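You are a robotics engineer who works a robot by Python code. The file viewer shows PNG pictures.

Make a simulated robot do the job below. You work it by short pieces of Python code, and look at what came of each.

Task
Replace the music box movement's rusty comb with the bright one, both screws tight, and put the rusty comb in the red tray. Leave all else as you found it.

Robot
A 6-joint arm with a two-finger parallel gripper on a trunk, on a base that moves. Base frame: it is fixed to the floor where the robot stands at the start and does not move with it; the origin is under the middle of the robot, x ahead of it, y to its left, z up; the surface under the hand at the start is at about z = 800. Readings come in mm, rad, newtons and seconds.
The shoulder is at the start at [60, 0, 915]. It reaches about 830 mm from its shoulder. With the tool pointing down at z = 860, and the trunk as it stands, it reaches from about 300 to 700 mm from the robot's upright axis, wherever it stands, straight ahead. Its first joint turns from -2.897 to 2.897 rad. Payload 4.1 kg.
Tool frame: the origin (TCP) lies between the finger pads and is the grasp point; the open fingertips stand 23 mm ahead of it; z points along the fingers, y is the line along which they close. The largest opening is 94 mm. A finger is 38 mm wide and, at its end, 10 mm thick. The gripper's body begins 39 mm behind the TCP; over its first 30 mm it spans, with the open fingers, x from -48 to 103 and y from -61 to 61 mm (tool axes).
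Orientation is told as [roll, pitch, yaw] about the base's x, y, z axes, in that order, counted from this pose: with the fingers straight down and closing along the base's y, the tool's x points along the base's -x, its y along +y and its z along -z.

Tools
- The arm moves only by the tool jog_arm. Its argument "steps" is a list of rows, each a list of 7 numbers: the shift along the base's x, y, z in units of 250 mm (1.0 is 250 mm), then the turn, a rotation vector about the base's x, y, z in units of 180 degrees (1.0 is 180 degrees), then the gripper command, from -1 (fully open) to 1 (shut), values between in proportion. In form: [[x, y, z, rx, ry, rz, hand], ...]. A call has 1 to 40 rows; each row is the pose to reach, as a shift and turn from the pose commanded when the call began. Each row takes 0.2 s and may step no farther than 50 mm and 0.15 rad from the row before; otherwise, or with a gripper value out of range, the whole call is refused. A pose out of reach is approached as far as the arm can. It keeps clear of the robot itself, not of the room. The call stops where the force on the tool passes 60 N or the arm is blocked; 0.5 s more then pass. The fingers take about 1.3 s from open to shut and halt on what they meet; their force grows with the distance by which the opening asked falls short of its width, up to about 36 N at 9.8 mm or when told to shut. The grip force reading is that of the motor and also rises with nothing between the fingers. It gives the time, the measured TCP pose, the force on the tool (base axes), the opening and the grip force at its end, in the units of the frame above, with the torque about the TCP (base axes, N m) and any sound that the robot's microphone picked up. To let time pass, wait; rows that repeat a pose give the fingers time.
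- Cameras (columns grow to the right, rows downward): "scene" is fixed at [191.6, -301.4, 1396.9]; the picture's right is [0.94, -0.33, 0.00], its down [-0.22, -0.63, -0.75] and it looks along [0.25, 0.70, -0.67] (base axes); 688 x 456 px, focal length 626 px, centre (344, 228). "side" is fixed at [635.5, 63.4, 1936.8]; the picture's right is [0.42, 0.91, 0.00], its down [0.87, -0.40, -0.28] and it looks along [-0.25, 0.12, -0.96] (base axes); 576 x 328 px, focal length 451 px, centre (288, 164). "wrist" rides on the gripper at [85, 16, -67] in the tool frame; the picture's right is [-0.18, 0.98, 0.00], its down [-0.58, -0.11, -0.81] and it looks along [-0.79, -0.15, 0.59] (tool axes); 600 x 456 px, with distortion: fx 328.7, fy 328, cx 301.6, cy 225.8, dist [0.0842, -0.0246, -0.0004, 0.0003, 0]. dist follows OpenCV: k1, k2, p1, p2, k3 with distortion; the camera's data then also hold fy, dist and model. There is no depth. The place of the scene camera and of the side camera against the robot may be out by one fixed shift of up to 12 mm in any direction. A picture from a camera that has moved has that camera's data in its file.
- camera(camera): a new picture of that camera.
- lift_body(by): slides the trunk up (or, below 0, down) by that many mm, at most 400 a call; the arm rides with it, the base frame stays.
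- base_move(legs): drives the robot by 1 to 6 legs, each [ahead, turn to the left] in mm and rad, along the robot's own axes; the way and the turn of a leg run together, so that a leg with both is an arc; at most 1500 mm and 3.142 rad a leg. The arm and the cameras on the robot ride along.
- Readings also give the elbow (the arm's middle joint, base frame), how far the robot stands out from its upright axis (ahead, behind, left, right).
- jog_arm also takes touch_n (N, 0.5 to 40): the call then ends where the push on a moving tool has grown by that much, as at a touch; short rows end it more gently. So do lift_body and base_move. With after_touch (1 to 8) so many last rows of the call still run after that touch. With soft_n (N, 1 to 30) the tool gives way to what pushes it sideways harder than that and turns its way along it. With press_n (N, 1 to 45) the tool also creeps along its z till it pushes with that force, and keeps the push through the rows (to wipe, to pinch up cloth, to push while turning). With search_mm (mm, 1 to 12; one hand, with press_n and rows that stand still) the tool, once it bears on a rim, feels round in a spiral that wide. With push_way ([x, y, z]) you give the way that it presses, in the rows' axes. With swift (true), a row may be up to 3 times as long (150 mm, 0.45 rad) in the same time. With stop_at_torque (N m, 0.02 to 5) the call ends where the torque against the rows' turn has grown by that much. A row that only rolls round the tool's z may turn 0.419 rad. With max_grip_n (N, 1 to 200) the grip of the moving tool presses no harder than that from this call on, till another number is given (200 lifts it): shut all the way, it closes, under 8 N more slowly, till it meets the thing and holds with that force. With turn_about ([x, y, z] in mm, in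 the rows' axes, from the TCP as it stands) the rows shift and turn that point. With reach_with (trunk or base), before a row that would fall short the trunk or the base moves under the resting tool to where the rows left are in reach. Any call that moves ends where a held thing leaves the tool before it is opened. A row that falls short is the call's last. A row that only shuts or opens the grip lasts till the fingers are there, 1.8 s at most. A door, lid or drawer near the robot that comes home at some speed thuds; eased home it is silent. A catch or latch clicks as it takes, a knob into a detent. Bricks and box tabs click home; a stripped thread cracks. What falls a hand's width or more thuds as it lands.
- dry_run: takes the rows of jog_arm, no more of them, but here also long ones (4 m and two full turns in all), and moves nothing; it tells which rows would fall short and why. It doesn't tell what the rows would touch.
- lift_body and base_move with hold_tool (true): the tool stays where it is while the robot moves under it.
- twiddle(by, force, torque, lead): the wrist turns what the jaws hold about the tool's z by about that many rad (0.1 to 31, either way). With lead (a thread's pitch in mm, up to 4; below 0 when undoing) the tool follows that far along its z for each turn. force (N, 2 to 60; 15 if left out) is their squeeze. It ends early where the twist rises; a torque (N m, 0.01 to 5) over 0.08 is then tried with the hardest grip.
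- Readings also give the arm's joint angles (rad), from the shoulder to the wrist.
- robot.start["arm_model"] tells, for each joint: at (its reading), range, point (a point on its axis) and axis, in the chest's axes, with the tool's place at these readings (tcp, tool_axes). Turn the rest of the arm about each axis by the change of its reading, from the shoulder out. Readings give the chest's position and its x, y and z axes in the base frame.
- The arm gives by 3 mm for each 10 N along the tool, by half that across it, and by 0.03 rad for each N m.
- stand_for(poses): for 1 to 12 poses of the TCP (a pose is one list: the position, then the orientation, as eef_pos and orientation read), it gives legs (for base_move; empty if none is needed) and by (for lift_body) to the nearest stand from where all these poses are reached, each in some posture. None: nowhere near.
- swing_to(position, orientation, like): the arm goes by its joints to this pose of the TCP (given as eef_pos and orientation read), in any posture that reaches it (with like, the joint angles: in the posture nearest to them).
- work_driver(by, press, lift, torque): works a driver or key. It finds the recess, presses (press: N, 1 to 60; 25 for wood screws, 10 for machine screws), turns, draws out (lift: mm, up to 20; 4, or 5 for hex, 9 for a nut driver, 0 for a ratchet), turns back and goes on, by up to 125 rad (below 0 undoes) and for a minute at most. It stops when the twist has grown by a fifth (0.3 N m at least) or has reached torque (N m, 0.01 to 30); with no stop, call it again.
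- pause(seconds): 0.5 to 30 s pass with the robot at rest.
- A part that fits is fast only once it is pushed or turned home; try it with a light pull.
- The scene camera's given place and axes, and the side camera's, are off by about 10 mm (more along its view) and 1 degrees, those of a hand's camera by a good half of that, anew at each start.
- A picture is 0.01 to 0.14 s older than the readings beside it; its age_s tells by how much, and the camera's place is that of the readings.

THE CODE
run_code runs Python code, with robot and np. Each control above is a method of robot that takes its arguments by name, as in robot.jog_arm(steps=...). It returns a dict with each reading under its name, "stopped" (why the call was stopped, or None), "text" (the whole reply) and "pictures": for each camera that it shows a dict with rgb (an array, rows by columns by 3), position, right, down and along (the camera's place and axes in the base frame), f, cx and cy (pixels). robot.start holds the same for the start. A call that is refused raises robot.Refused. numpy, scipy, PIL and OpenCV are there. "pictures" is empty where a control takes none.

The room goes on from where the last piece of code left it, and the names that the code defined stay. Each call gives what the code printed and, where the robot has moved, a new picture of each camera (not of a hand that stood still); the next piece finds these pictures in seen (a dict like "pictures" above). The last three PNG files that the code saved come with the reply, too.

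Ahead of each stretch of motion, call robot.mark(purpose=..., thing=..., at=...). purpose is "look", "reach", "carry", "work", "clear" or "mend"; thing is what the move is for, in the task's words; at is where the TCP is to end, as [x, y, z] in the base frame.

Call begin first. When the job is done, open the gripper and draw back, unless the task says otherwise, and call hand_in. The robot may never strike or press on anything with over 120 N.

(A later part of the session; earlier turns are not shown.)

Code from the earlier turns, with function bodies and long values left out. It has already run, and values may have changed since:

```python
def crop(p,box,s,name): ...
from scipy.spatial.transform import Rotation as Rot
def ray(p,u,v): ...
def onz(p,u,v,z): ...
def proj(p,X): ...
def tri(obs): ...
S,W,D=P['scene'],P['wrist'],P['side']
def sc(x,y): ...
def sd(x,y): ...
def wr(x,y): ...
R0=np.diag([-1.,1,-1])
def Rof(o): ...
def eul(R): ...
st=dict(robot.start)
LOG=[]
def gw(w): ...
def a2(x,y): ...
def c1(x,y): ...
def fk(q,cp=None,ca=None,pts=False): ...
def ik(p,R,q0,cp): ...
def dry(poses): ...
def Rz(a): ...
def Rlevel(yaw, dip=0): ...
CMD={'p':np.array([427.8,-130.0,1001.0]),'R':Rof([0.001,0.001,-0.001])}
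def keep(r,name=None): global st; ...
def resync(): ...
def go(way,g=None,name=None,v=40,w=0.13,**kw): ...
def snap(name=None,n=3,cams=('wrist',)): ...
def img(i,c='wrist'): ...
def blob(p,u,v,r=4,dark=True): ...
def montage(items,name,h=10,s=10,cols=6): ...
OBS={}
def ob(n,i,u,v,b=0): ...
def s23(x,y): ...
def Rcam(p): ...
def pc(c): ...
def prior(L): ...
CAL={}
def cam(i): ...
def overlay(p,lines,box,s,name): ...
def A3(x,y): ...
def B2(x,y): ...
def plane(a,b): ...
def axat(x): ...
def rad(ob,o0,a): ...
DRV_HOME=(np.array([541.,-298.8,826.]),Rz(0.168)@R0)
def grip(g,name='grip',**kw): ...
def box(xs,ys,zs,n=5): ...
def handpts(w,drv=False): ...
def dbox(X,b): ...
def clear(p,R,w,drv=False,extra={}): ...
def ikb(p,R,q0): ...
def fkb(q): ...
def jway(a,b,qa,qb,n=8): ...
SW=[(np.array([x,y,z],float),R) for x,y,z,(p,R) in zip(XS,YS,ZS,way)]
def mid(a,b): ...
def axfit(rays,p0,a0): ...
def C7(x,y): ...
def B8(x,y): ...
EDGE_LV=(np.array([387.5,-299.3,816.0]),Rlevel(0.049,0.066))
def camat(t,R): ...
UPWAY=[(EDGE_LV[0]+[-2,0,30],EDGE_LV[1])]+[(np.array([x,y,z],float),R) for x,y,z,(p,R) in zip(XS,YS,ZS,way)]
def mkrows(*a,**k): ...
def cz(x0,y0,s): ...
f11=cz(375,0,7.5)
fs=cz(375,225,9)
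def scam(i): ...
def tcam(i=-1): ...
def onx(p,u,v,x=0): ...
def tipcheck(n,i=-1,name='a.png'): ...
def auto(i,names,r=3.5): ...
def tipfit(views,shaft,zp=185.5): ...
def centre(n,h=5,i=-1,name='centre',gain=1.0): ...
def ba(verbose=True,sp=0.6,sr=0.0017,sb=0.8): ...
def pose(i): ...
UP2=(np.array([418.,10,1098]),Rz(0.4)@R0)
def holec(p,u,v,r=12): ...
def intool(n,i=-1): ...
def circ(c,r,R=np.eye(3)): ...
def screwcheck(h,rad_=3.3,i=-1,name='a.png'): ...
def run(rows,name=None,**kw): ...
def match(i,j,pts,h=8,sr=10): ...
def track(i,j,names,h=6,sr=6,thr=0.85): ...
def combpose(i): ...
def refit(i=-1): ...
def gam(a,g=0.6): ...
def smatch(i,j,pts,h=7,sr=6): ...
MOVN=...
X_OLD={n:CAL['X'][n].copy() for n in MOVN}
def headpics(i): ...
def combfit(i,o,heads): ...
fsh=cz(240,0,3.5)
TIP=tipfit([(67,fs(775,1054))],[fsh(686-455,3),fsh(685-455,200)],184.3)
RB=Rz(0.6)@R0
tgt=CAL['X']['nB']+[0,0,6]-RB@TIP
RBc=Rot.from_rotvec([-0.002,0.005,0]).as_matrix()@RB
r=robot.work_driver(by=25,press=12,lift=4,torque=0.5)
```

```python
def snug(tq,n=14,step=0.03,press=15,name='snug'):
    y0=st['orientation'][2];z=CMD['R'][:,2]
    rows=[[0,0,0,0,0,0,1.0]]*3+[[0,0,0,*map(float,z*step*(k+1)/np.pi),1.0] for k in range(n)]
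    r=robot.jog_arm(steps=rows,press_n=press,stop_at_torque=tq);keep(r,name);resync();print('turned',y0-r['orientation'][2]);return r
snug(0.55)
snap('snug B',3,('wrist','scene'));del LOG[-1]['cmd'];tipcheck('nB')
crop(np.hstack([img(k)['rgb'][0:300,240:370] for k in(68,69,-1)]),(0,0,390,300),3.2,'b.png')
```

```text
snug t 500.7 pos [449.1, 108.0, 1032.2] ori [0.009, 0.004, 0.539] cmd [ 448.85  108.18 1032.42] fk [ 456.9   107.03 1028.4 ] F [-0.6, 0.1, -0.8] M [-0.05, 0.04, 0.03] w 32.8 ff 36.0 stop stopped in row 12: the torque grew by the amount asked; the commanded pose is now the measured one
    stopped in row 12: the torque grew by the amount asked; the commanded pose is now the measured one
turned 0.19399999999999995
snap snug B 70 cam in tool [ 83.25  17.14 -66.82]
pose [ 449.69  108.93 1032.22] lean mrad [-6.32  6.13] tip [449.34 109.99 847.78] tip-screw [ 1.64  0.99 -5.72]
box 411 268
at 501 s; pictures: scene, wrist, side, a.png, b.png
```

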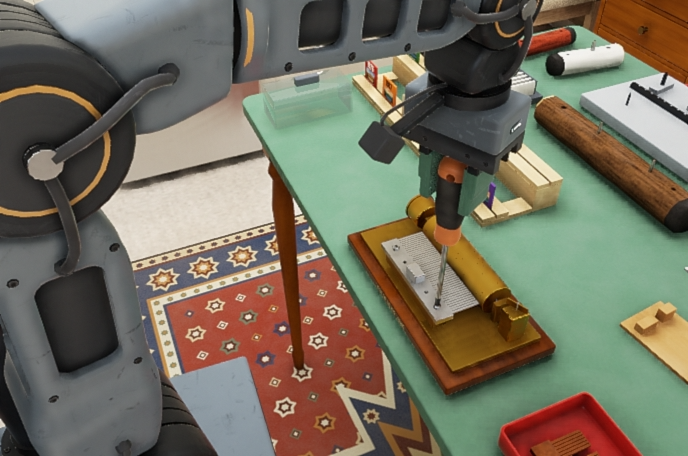

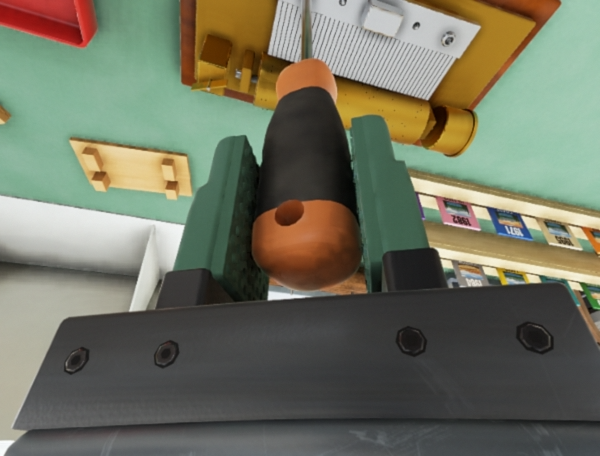

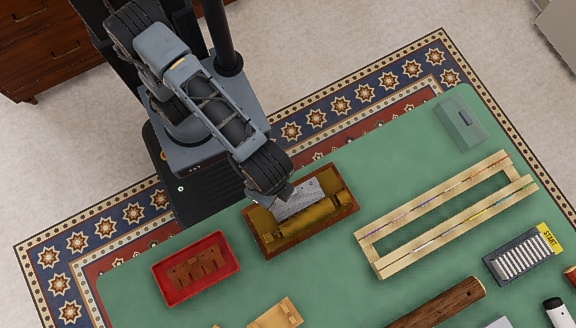

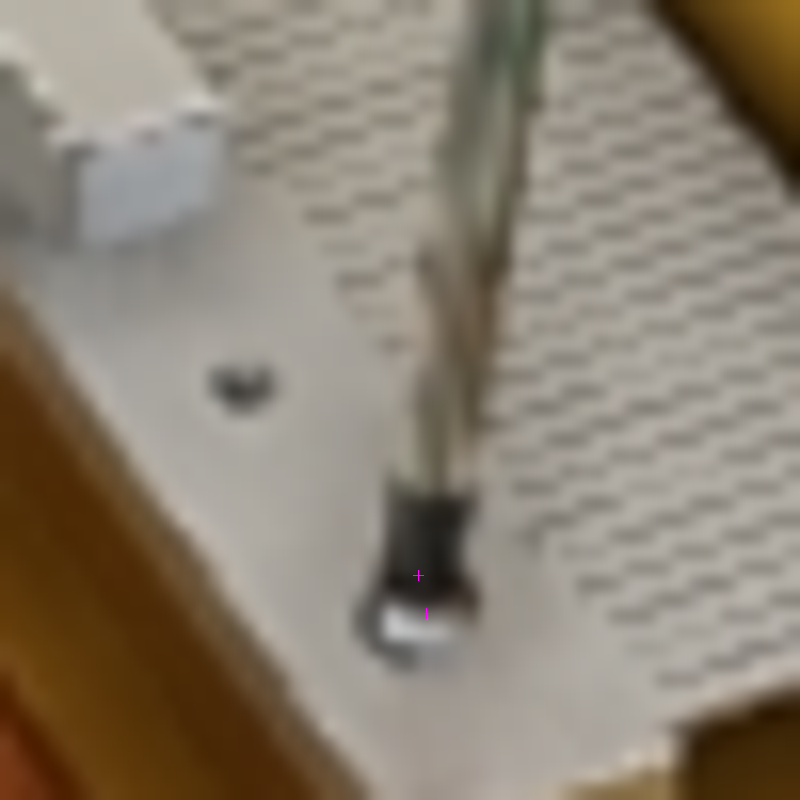

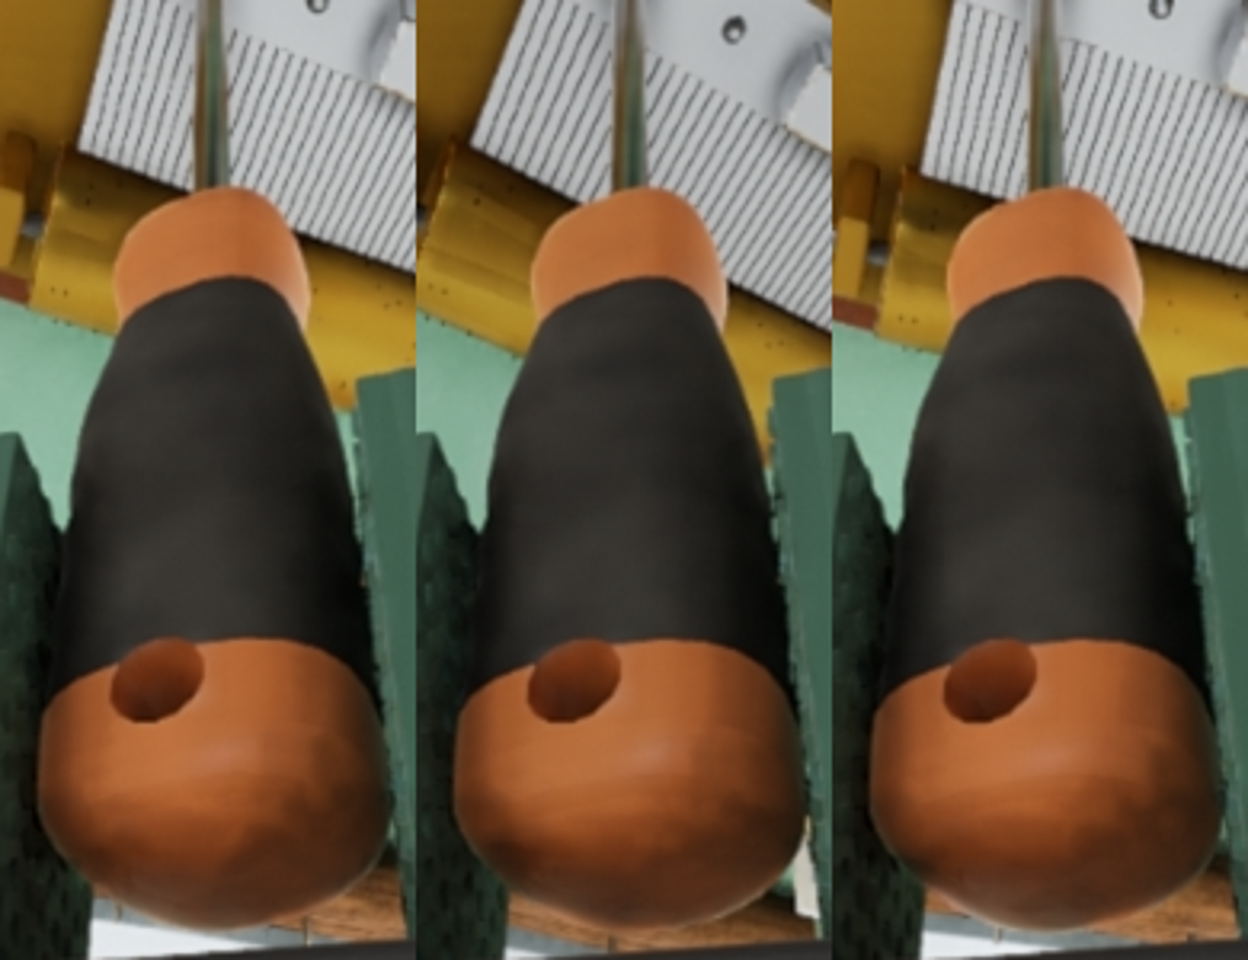

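```python
CMD['p']=np.array([448.8,108.2,1032.3]);CMD['R']=Rot.from_rotvec([0.001,0.003,0]).as_matrix().T@CMD['R']
TIP=np.array([-0.2,-0.4,184.3])
RA=Rz(0.8)@R0
tgt=CAL['X']['nA']+[-0.2,0,6]-RA@TIP
robot.mark(purpose='carry',thing='screwdriver',at=list(tgt))
go([(CMD['p']+[0,0,16],None),([446,125,1070],Rz(0.6)@R0),([442,200,1072],RA),(tgt+[0,0,10],RA),(tgt,RA)],name='over nA',v=16)
snap('over nA',3,('wrist','scene'));tipcheck('nA')
overlay(cam(-1),[[CAL['X'][n]] for n in('c4','mp3','rk','mb','mp')],(0,0,600,300),2.3,'b.png')
```

```text
over nA t 503.3 pos [441.9, 211.3, 1043.0] ori [0.004, -0.001, 0.799] cmd [ 440.77  212.84 1044.4 ] fk [ 449.82  210.48 1039.22] F [-0.1, 0.3, -0.1] M [0.05, -0.03, -0.02] w 32.8 ff 36.4 stop None
snap over nA 71 cam in tool [ 83.65  17.03 -66.32]
pose [ 441.61  212.35 1043.21] lean mrad [-2.04  3.21] tip [441.66 212.8  858.91] tip-screw [0.26 0.1  4.81]
box 370 210
at 503 s; pictures: scene, wrist, side, a.png, b.png
```

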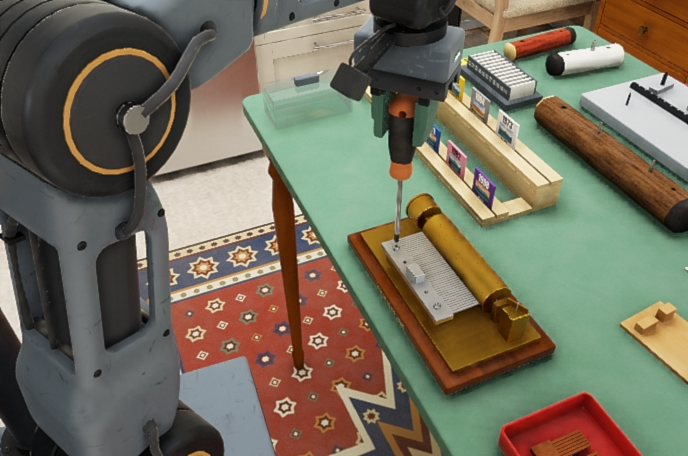

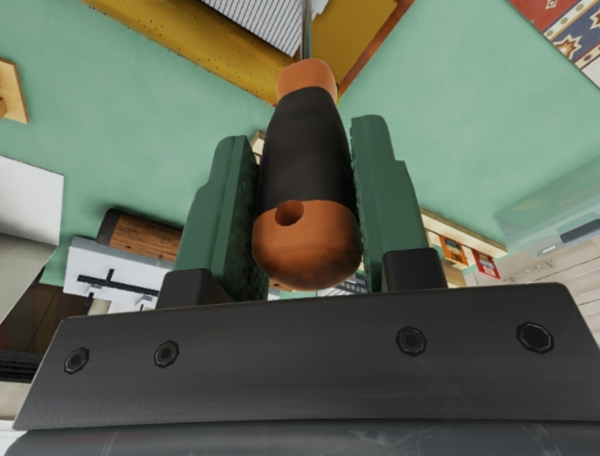

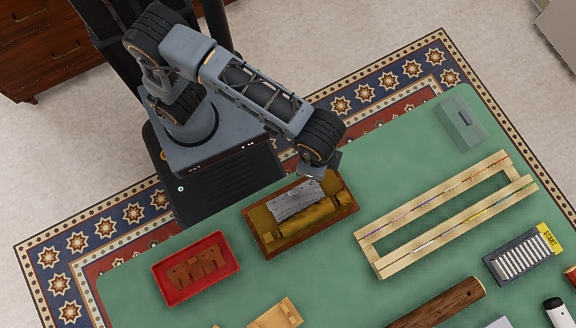

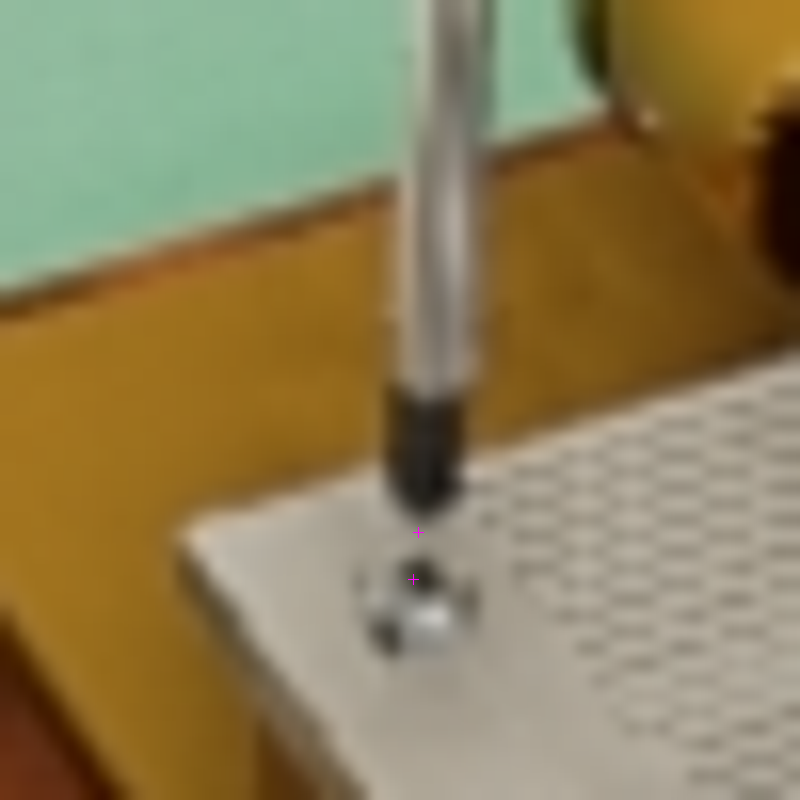

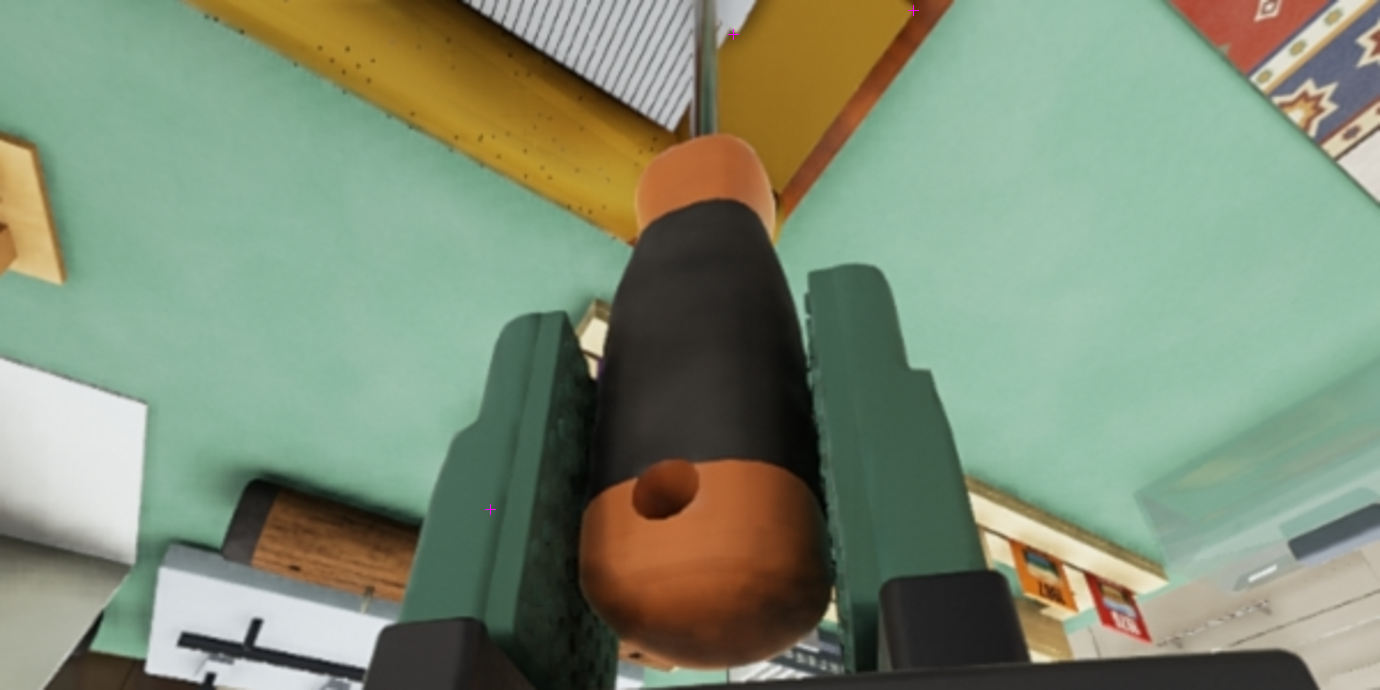

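```python
robot.mark(purpose='work',thing='screw',at=[441.3,212.6,1033])
r=robot.work_driver(by=25,press=12,lift=4,torque=0.55);keep(r,'tighten A');resync();print(r['joint angles'])
snap('tight A',3,('wrist','scene'));del LOG[-1]['cmd'];CMD['p']=prior(LOG[-1])[0];tipcheck('nA')
```

```text
tighten A t 555.0 pos [440.8, 213.7, 1033.5] ori [0.001, -0.009, -1.579] cmd [ 440.77  212.84 1044.4 ] fk [ 448.28  212.89 1028.15] F [-0.3, 0.6, -0.6] M [0.01, 0.0, -0.02] w 32.4 ff 36.1 stop the twist has grown
    turned: 10.699
    stopped: the twist has grown
[-0.578, 0.063, 0.0, 1.672, -0.003, 1.417, 2.157]
snap tight A 72 cam in tool [ 85.24  15.76 -66.55]
pose [ 440.57  213.78 1033.3 ] lean mrad [ 1.32 -9.03] tip [440.42 211.92 849.01] tip-screw [-0.98 -0.78 -5.09]
box 370 210
at 555 s; pictures: scene, wrist, side, a.png
```

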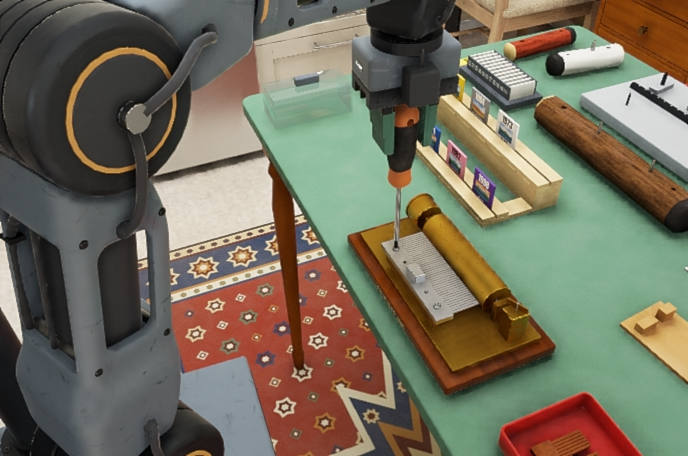

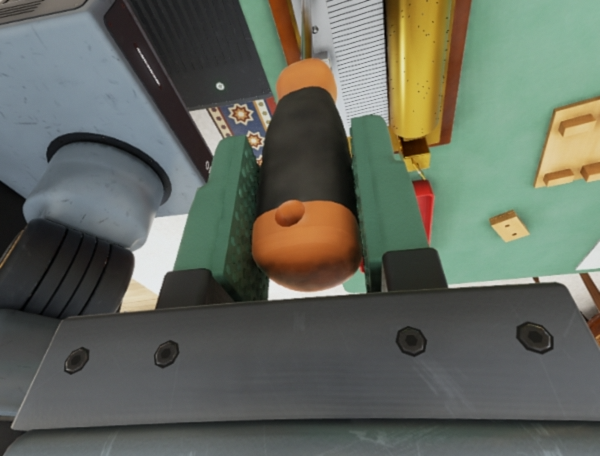

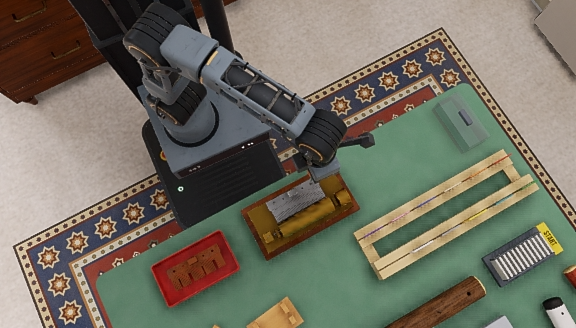

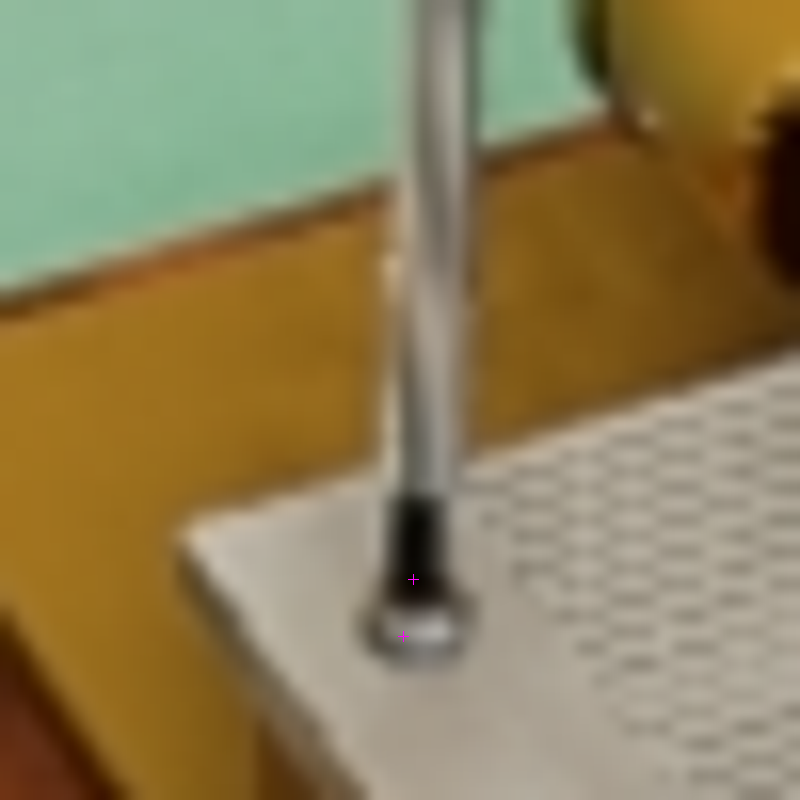

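```python
r=snug(0.55,name='snug A')
if r['stopped'] and 'torque grew' in r['stopped']:
    robot.mark(purpose='carry',thing='screwdriver',at=list(EDGE_LV[0]))
    back=[(CMD['p']+[0,0,16],None),([438,198,1085],Rz(-1.4)@R0),UP2]
    rows=mkrows(back,None,18,0.145,CMD['p'].copy(),CMD['R'].copy());t=robot.dry_run(steps=rows)['text'];print(len(rows),t)
    run(rows,'up3');snap('up3',5,('wrist','scene'))
    crop(img(-1),(375,0,560,75),7.5,'a.png')
    crop(np.hstack([img(k,'scene')['rgb'][235:325,380:450] for k in(11,67,-1)]),(0,0,210,90),6.6,'b.png')
```

```text
snug A t 556.8 pos [443.4, 213.7, 1031.6] ori [-0.006, -0.011, -1.628] cmd [ 440.57  213.78 1033.3 ] fk [ 449.96  212.5  1027.99] F [-1.0, -1.1, -2.3] M [0.01, -0.03, 0.0] w 32.4 ff 36.7 stop stopped in row 7: the torque grew by the amount asked; the commanded pose is now the measured one
    stopped in row 7: the torque grew by the amount asked; the commanded pose is now the measured one
turned 0.04899999999999993
17 every row is in reach
up3 t 560.6 pos [416.8, 9.7, 1096.9] ori [0.002, 0.0, 0.402] cmd [ 418.   10. 1098.] fk [ 424.45    8.88 1093.69] F [0.0, 0.6, -1.2] M [0.02, 0.01, 0.0] w 32.4 ff 36.6 stop None
snap up3 73 cam in tool [ 85.1   16.97 -68.57]
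at 561 s; pictures: scene, wrist, side, a.png, b.png
```

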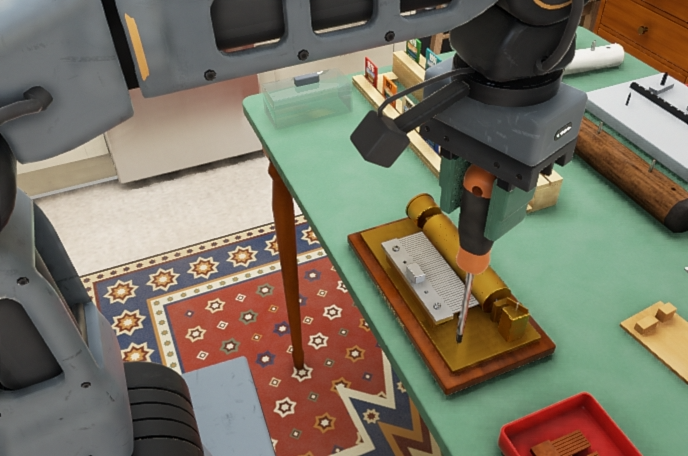

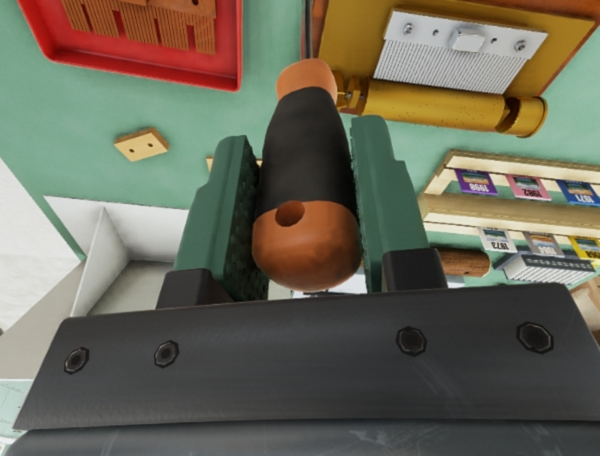

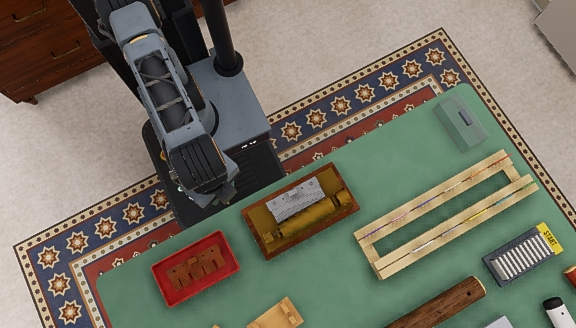

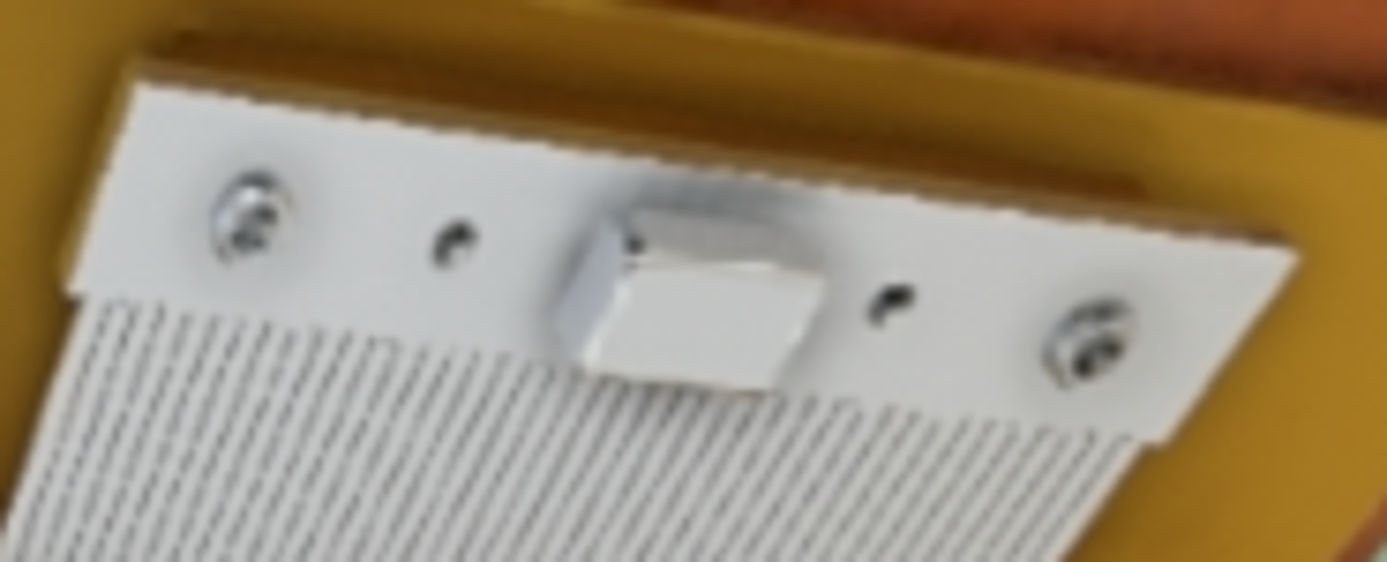

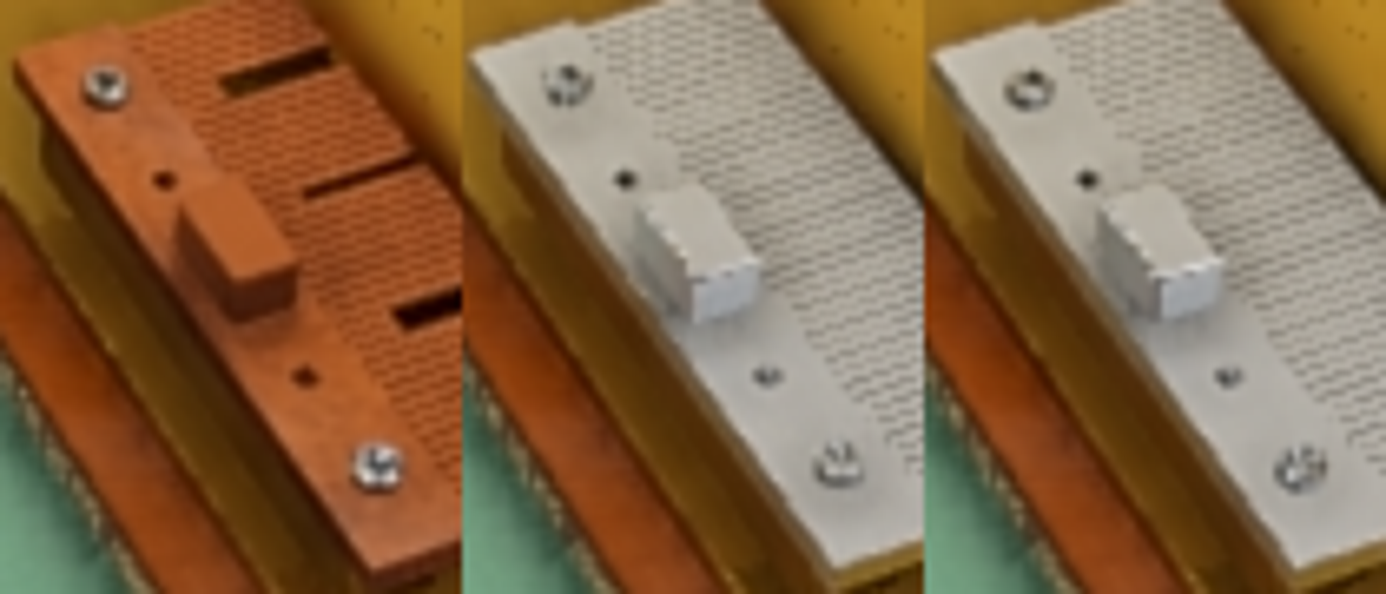

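```python
rows=mkrows(UPWAY[::-1][1:]+[(EDGE_LV[0]+[0,0,8],EDGE_LV[1])],None,30,0.14,CMD['p'].copy(),CMD['R'].copy());t=robot.dry_run(steps=rows)['text'];print(len(rows),t)
run(rows,'over edge');snap('over edge 2')
t,R=pose(-1);print(t,R[:,2]*1000)
d=np.array([387.5,-299,815.6])-t
if np.abs(d[:2]).max()<3.5:
    go([(CMD['p']+d,None)],name='lay',v=5)
    robot.mark(purpose='clear',thing='screwdriver',at=[322,-302,825])
    grip(gw(56),'open');snap('laid 2',3,('wrist','side'))
    crop(np.hstack([img(k)['rgb'][0:300,100:520] for k in(20,-1)]),(0,0,840,300),1.65,'b.png')
```

```text
28 every row is in reach
over edge t 566.6 pos [387.7, -300.0, 823.6] ori [0.088, 1.511, -3.012] cmd [ 387.5 -299.3  824. ] fk [ 392.93 -300.73  820.07] F [-0.7, 1.2, -0.5] M [0.03, 0.05, -0.01] w 32.4 ff 35.7 stop None
snap over edge 2 74 cam in tool [ 84.27  13.88 -67.25]
[ 387.45 -298.95  823.46] [997.31  42.63 -59.67]
lay t 567.5 pos [385.1, -298.5, 816.0] ori [0.093, 1.511, -3.003] cmd [ 387.55 -299.35  816.14] fk [ 392.05 -300.19  812.79] F [0.0, -0.3, 0.1] M [-0.02, 0.02, -0.01] w 32.4 ff 36.6 stop None
open t 568.4 pos [385.0, -298.9, 816.5] ori [0.099, 1.512, -2.996] cmd [ 387.55 -299.35  816.14] fk [ 392.11 -300.34  813.56] F [-0.8, 0.1, -0.2] M [-0.03, -0.05, 0.01] w 55.5 ff 0.0 stop None
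    mean force: [-0.35, -0.16, -0.24]
snap laid 2 75 cam in tool [ 84.94  15.52 -65.25]
at 568 s; pictures: scene, wrist, side, b.png
```

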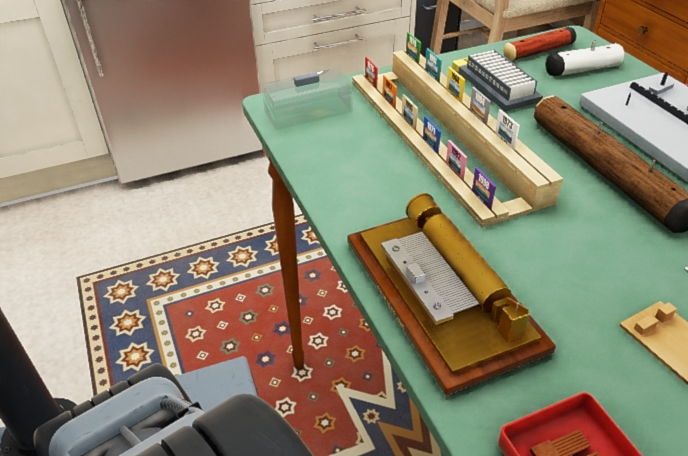

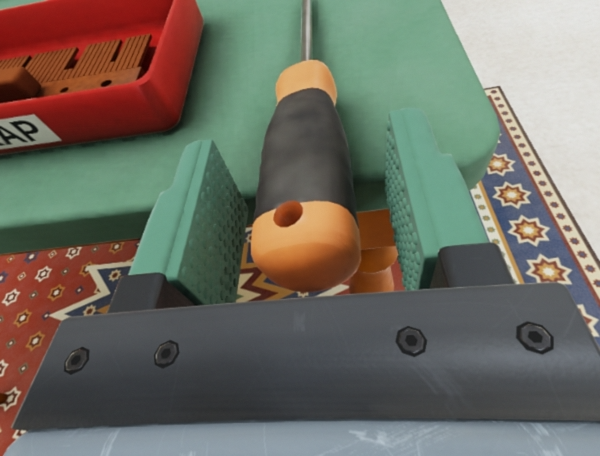

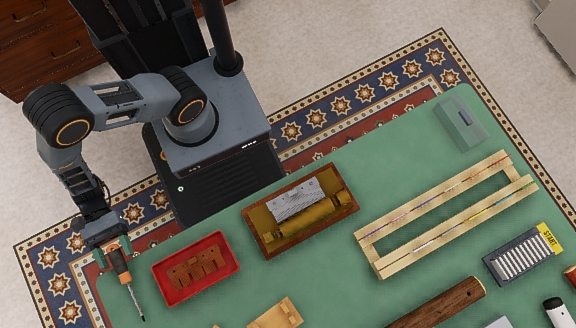

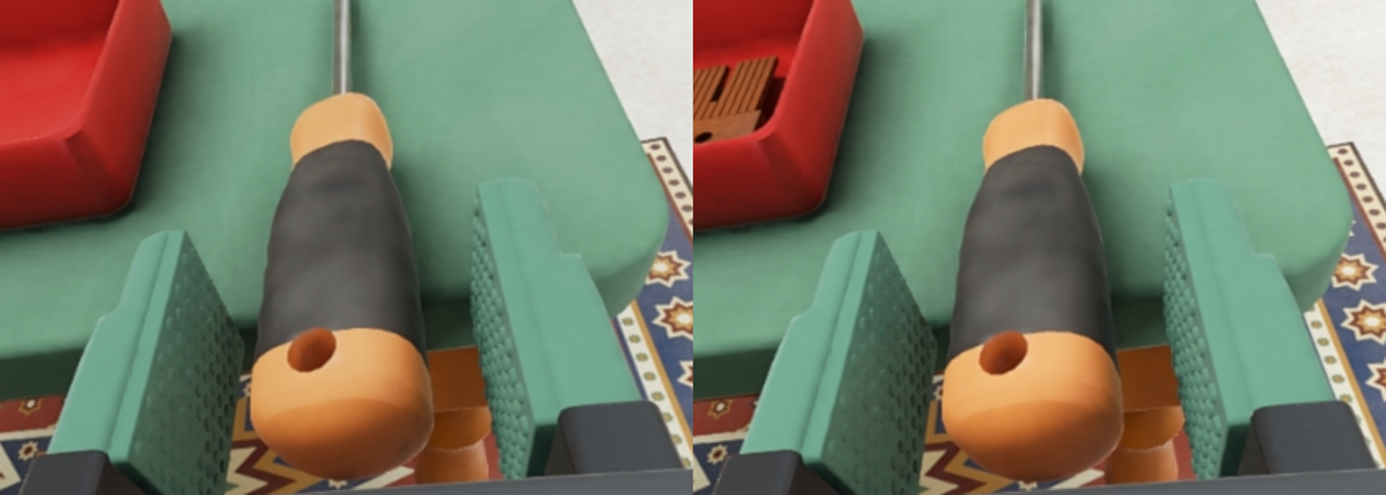

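```python
robot.mark(purpose='reach',thing='screwdriver',at=[417,-296.8,826.5])
RT=Rz(0.05)@R0
way=[(np.array([328.,-302.2,820.5]),EDGE_LV[1])]+SW[::-1]+[(np.array([417,-296.8,862.]),RT)]
rows=mkrows(way,None,26,0.14,CMD['p'].copy(),CMD['R'].copy());t=robot.dry_run(steps=rows)['text'];print(len(rows),t)
if t.startswith('every'):
    run(rows,'over handle');snap('over handle')
    overlay(cam(-1),[[CAL['X']['dhole2']],np.linspace(EDGE_LV[0]-23*EDGE_LV[1][:,2],EDGE_LV[0]+185*EDGE_LV[1][:,2],9)],(150,0,450,300),3,'a.png')
```

```text
28 every row is in reach
over handle t 574.4 pos [416.5, -298.1, 861.6] ori [0.006, 0.003, 0.053] cmd [ 417.  -296.8  862. ] fk [ 422.72 -299.16  859.44] F [0.5, -0.4, 0.0] M [0.01, 0.01, 0.02] w 55.5 ff 0.2 stop None
snap over handle 76 cam in tool [ 84.93  17.32 -68.24]
at 574 s; pictures: scene, wrist, side, a.png
```

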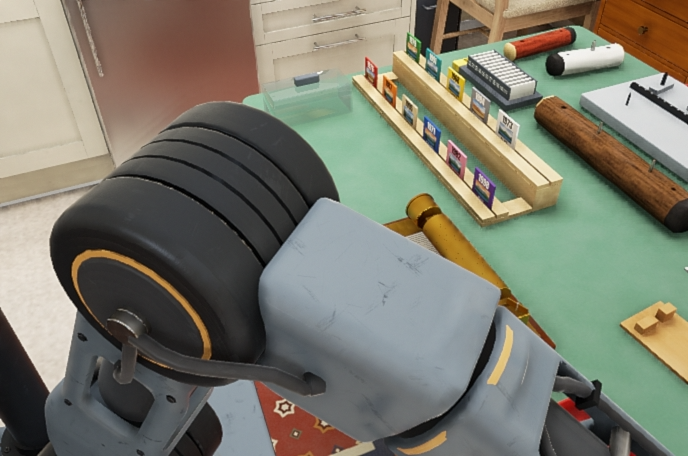

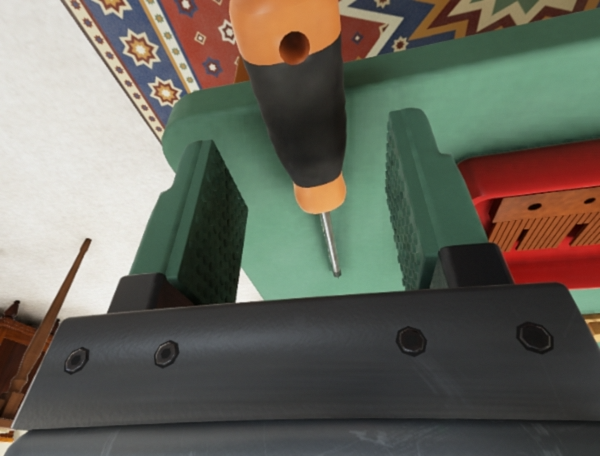

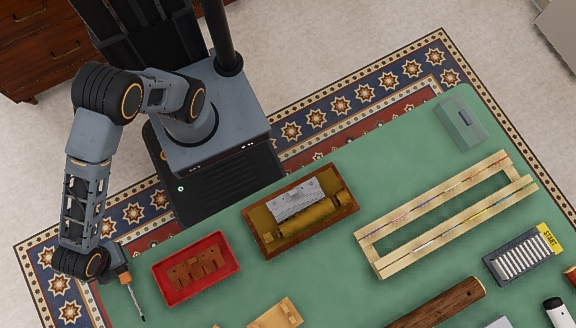

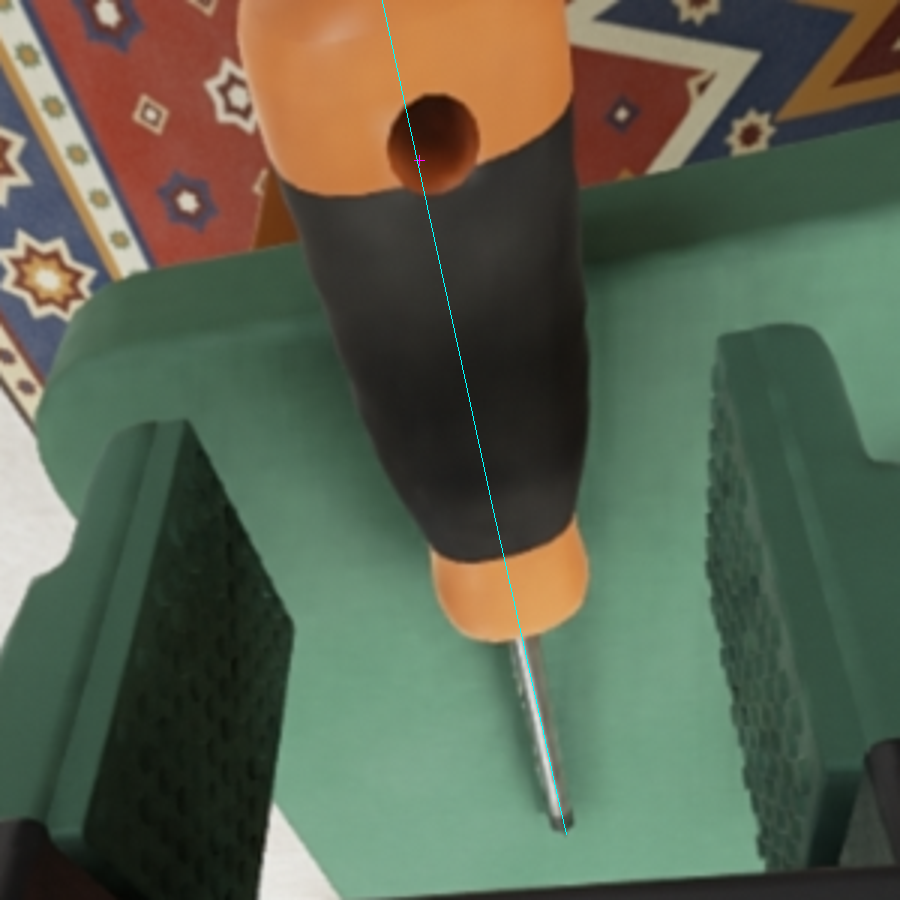

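```python
go([([416.8,-296.8,826.8],RT)],name='at handle',v=16)
grip(1,'grip driver')
if st['grip_width']>30:
    robot.mark(purpose='carry',thing='screwdriver',at=list(DRV_HOME[0]))
    go([([422,-297,842],RT),([532,-299,842],DRV_HOME[1]),([541,-298.8,833],None)],name='home above',v=25)
    go([([541,-298.8,826.6],None)],name='home down',v=5)
    robot.mark(purpose='clear',thing='screwdriver',at=[440,-200,1000])
    grip(gw(60),'open')
    rows=mkrows([([540,-298.8,875],None),([500,-270,950],None),([440,-200,1000],Rz(0.3)@R0)],-1.0,36,0.14,CMD['p'].copy(),CMD['R'].copy())
    for k in range(2):rows[k][6]=gw(60)
    run(rows,'clear');snap('end',3,('wrist','scene','side'))
    crop(np.vstack([D['rgb'][140:328,90:400],img(-1,'side')['rgb'][140:328,90:400]]),(0,0,310,376),3.3,'a.png')
    overlay(cam(-1),[[CAL['X'][n]] for n in('dhole','dtip','b1','b2','l1','l3','mb')],(0,0,600,300),2.3,'b.png')
```

```text
at handle t 575.5 pos [415.2, -297.4, 826.8] ori [0.008, 0.003, 0.051] cmd [ 416.8 -296.8  826.8] fk [ 422.01 -298.01  823.18] F [0.2, 0.3, -0.1] M [0.01, 0.0, -0.01] w 55.5 ff 0.0 stop None
grip driver t 576.5 pos [415.5, -296.5, 827.6] ori [0.004, 0.001, 0.051] cmd [ 416.8 -296.8  826.8] fk [ 421.71 -297.52  823.45] F [0.3, 0.2, -0.3] M [-0.03, 0.01, -0.03] w 32.8 ff 36.4 stop None
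    mean force: [-0.21, 0.0, -0.12]
home above t 578.3 pos [539.8, -298.9, 833.3] ori [0.006, 0.005, 0.169] cmd [ 541.  -298.8  833. ] fk [ 545.58 -300.43  828.41] F [0.5, -0.6, -1.6] M [0.03, 0.04, 0.04] w 32.8 ff 36.4 stop None
home down t 579.2 pos [538.6, -300.7, 829.3] ori [0.004, 0.003, 0.169] cmd [ 541.  -298.8  826.6] fk [ 545.34 -300.34  822.99] F [-0.1, 0.0, -0.8] M [0.01, 0.05, -0.02] w 32.8 ff 35.5 stop None
open t 580.0 pos [540.0, -298.9, 827.1] ori [0.003, 0.002, 0.169] cmd [ 541.  -298.8  826.6] fk [ 545.32 -299.86  822.15] F [0.8, 0.2, -0.2] M [0.05, 0.03, 0.02] w 59.9 ff 0.1 stop None
    mean force: [0.0, -0.03, 0.0]
clear t 582.1 pos [438.9, -200.6, 1000.9] ori [-0.003, 0.0, 0.306] cmd [ 440. -200. 1000.] fk [ 446.09 -201.46  996.64] F [0.6, -0.2, 0.3] M [-0.03, 0.04, -0.02] w 94.1 ff 0.0 stop None
snap end 77 cam in tool [ 85.66  17.11 -67.55]
at 582 s; pictures: scene, wrist, side, a.png, b.png
```

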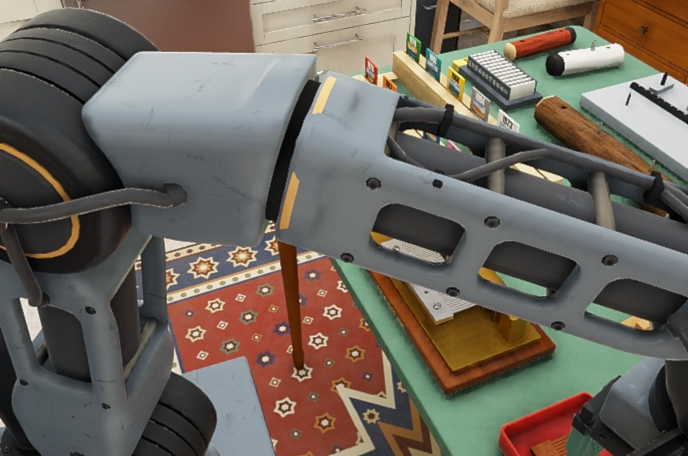

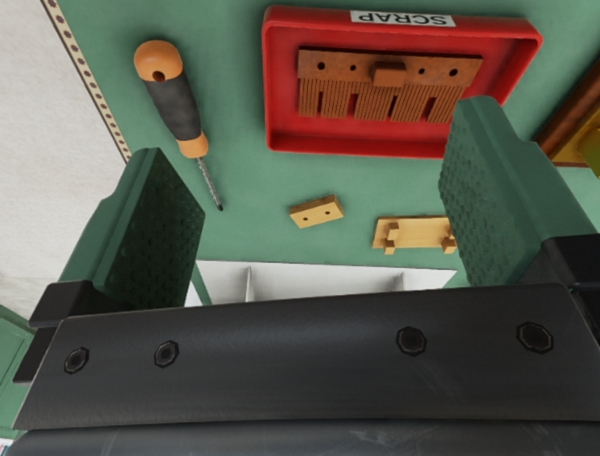

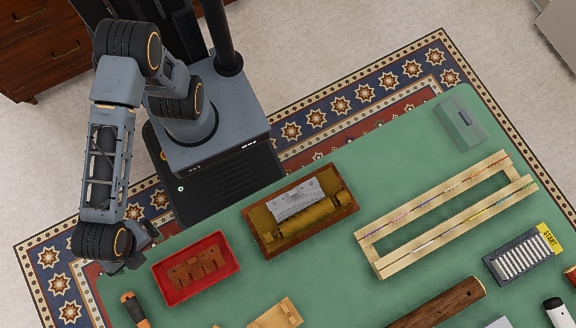

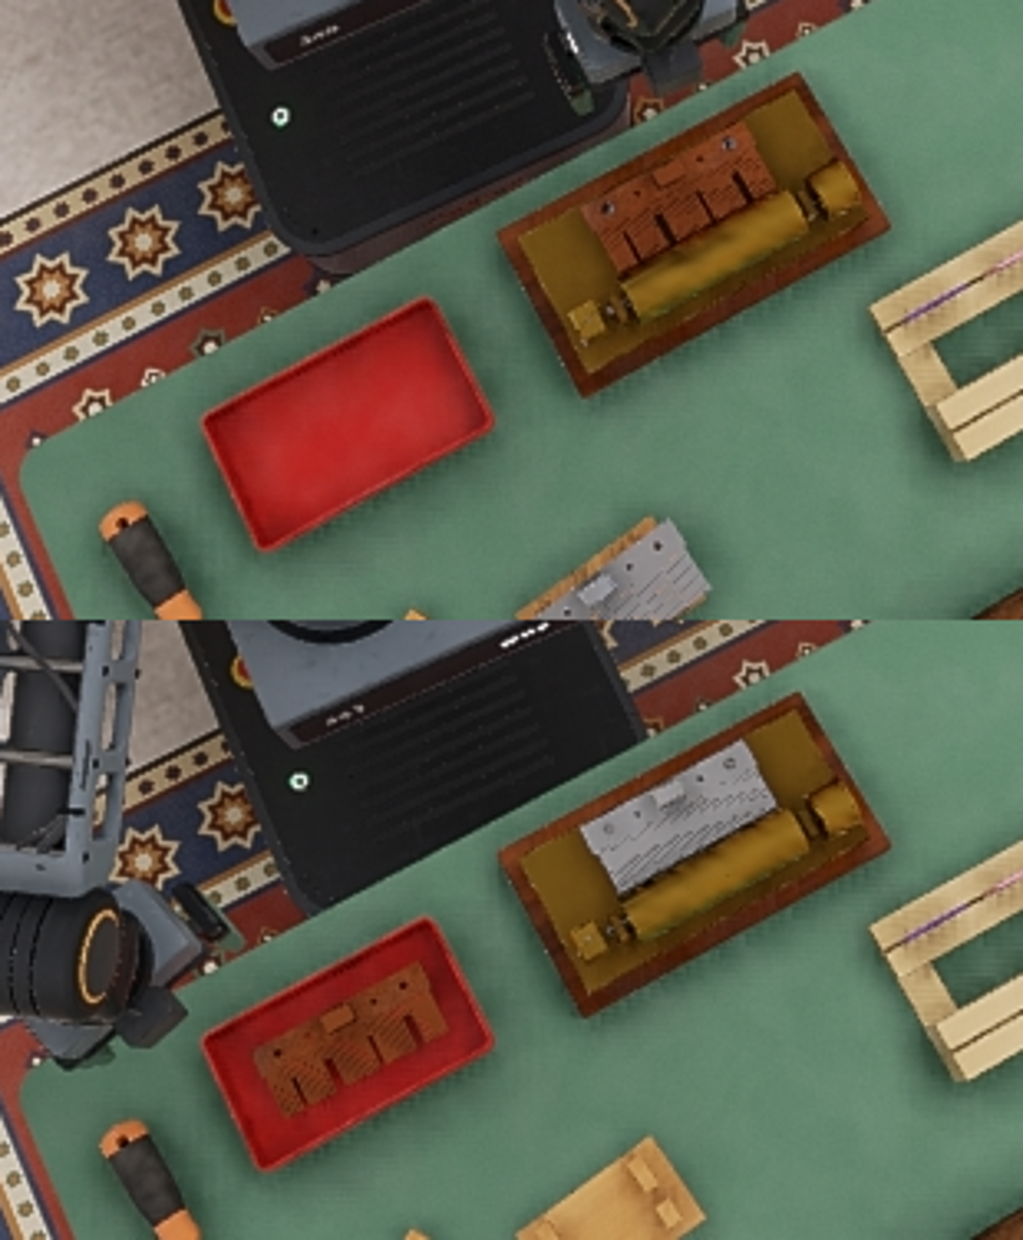

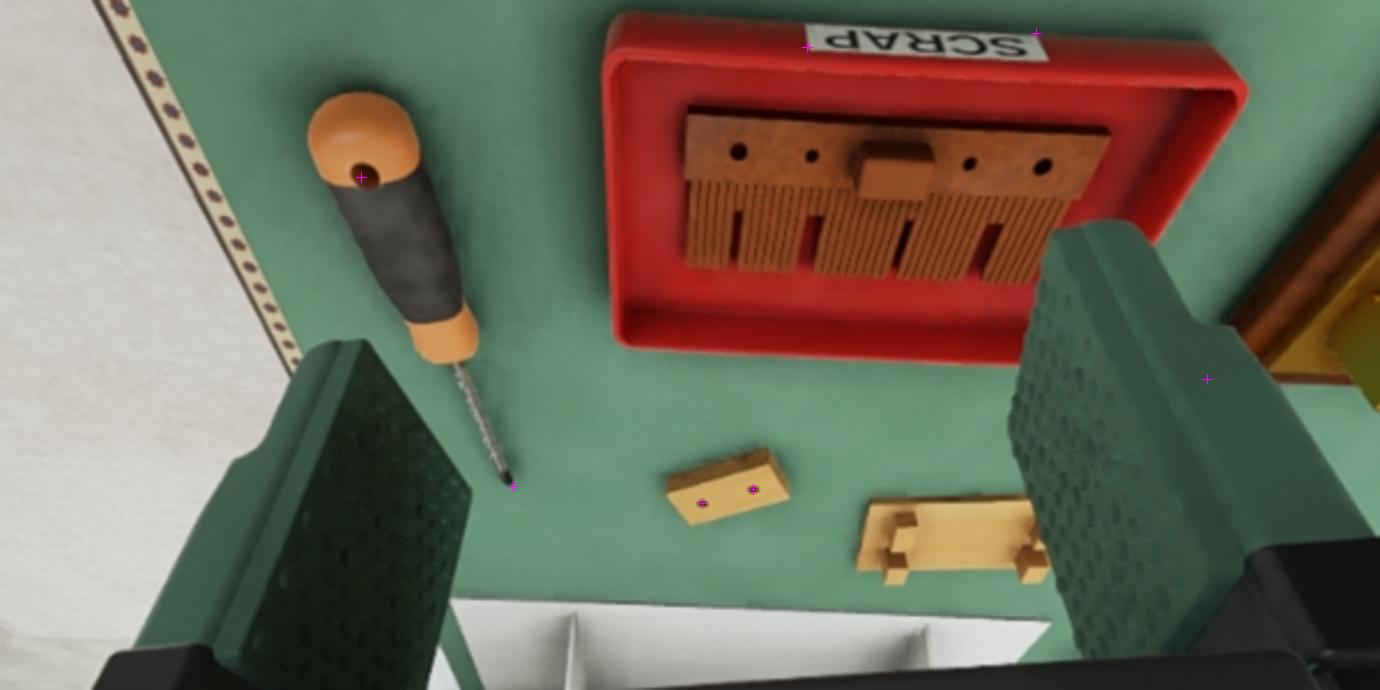

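Request:
hand_in()

```text
Handed in.
```

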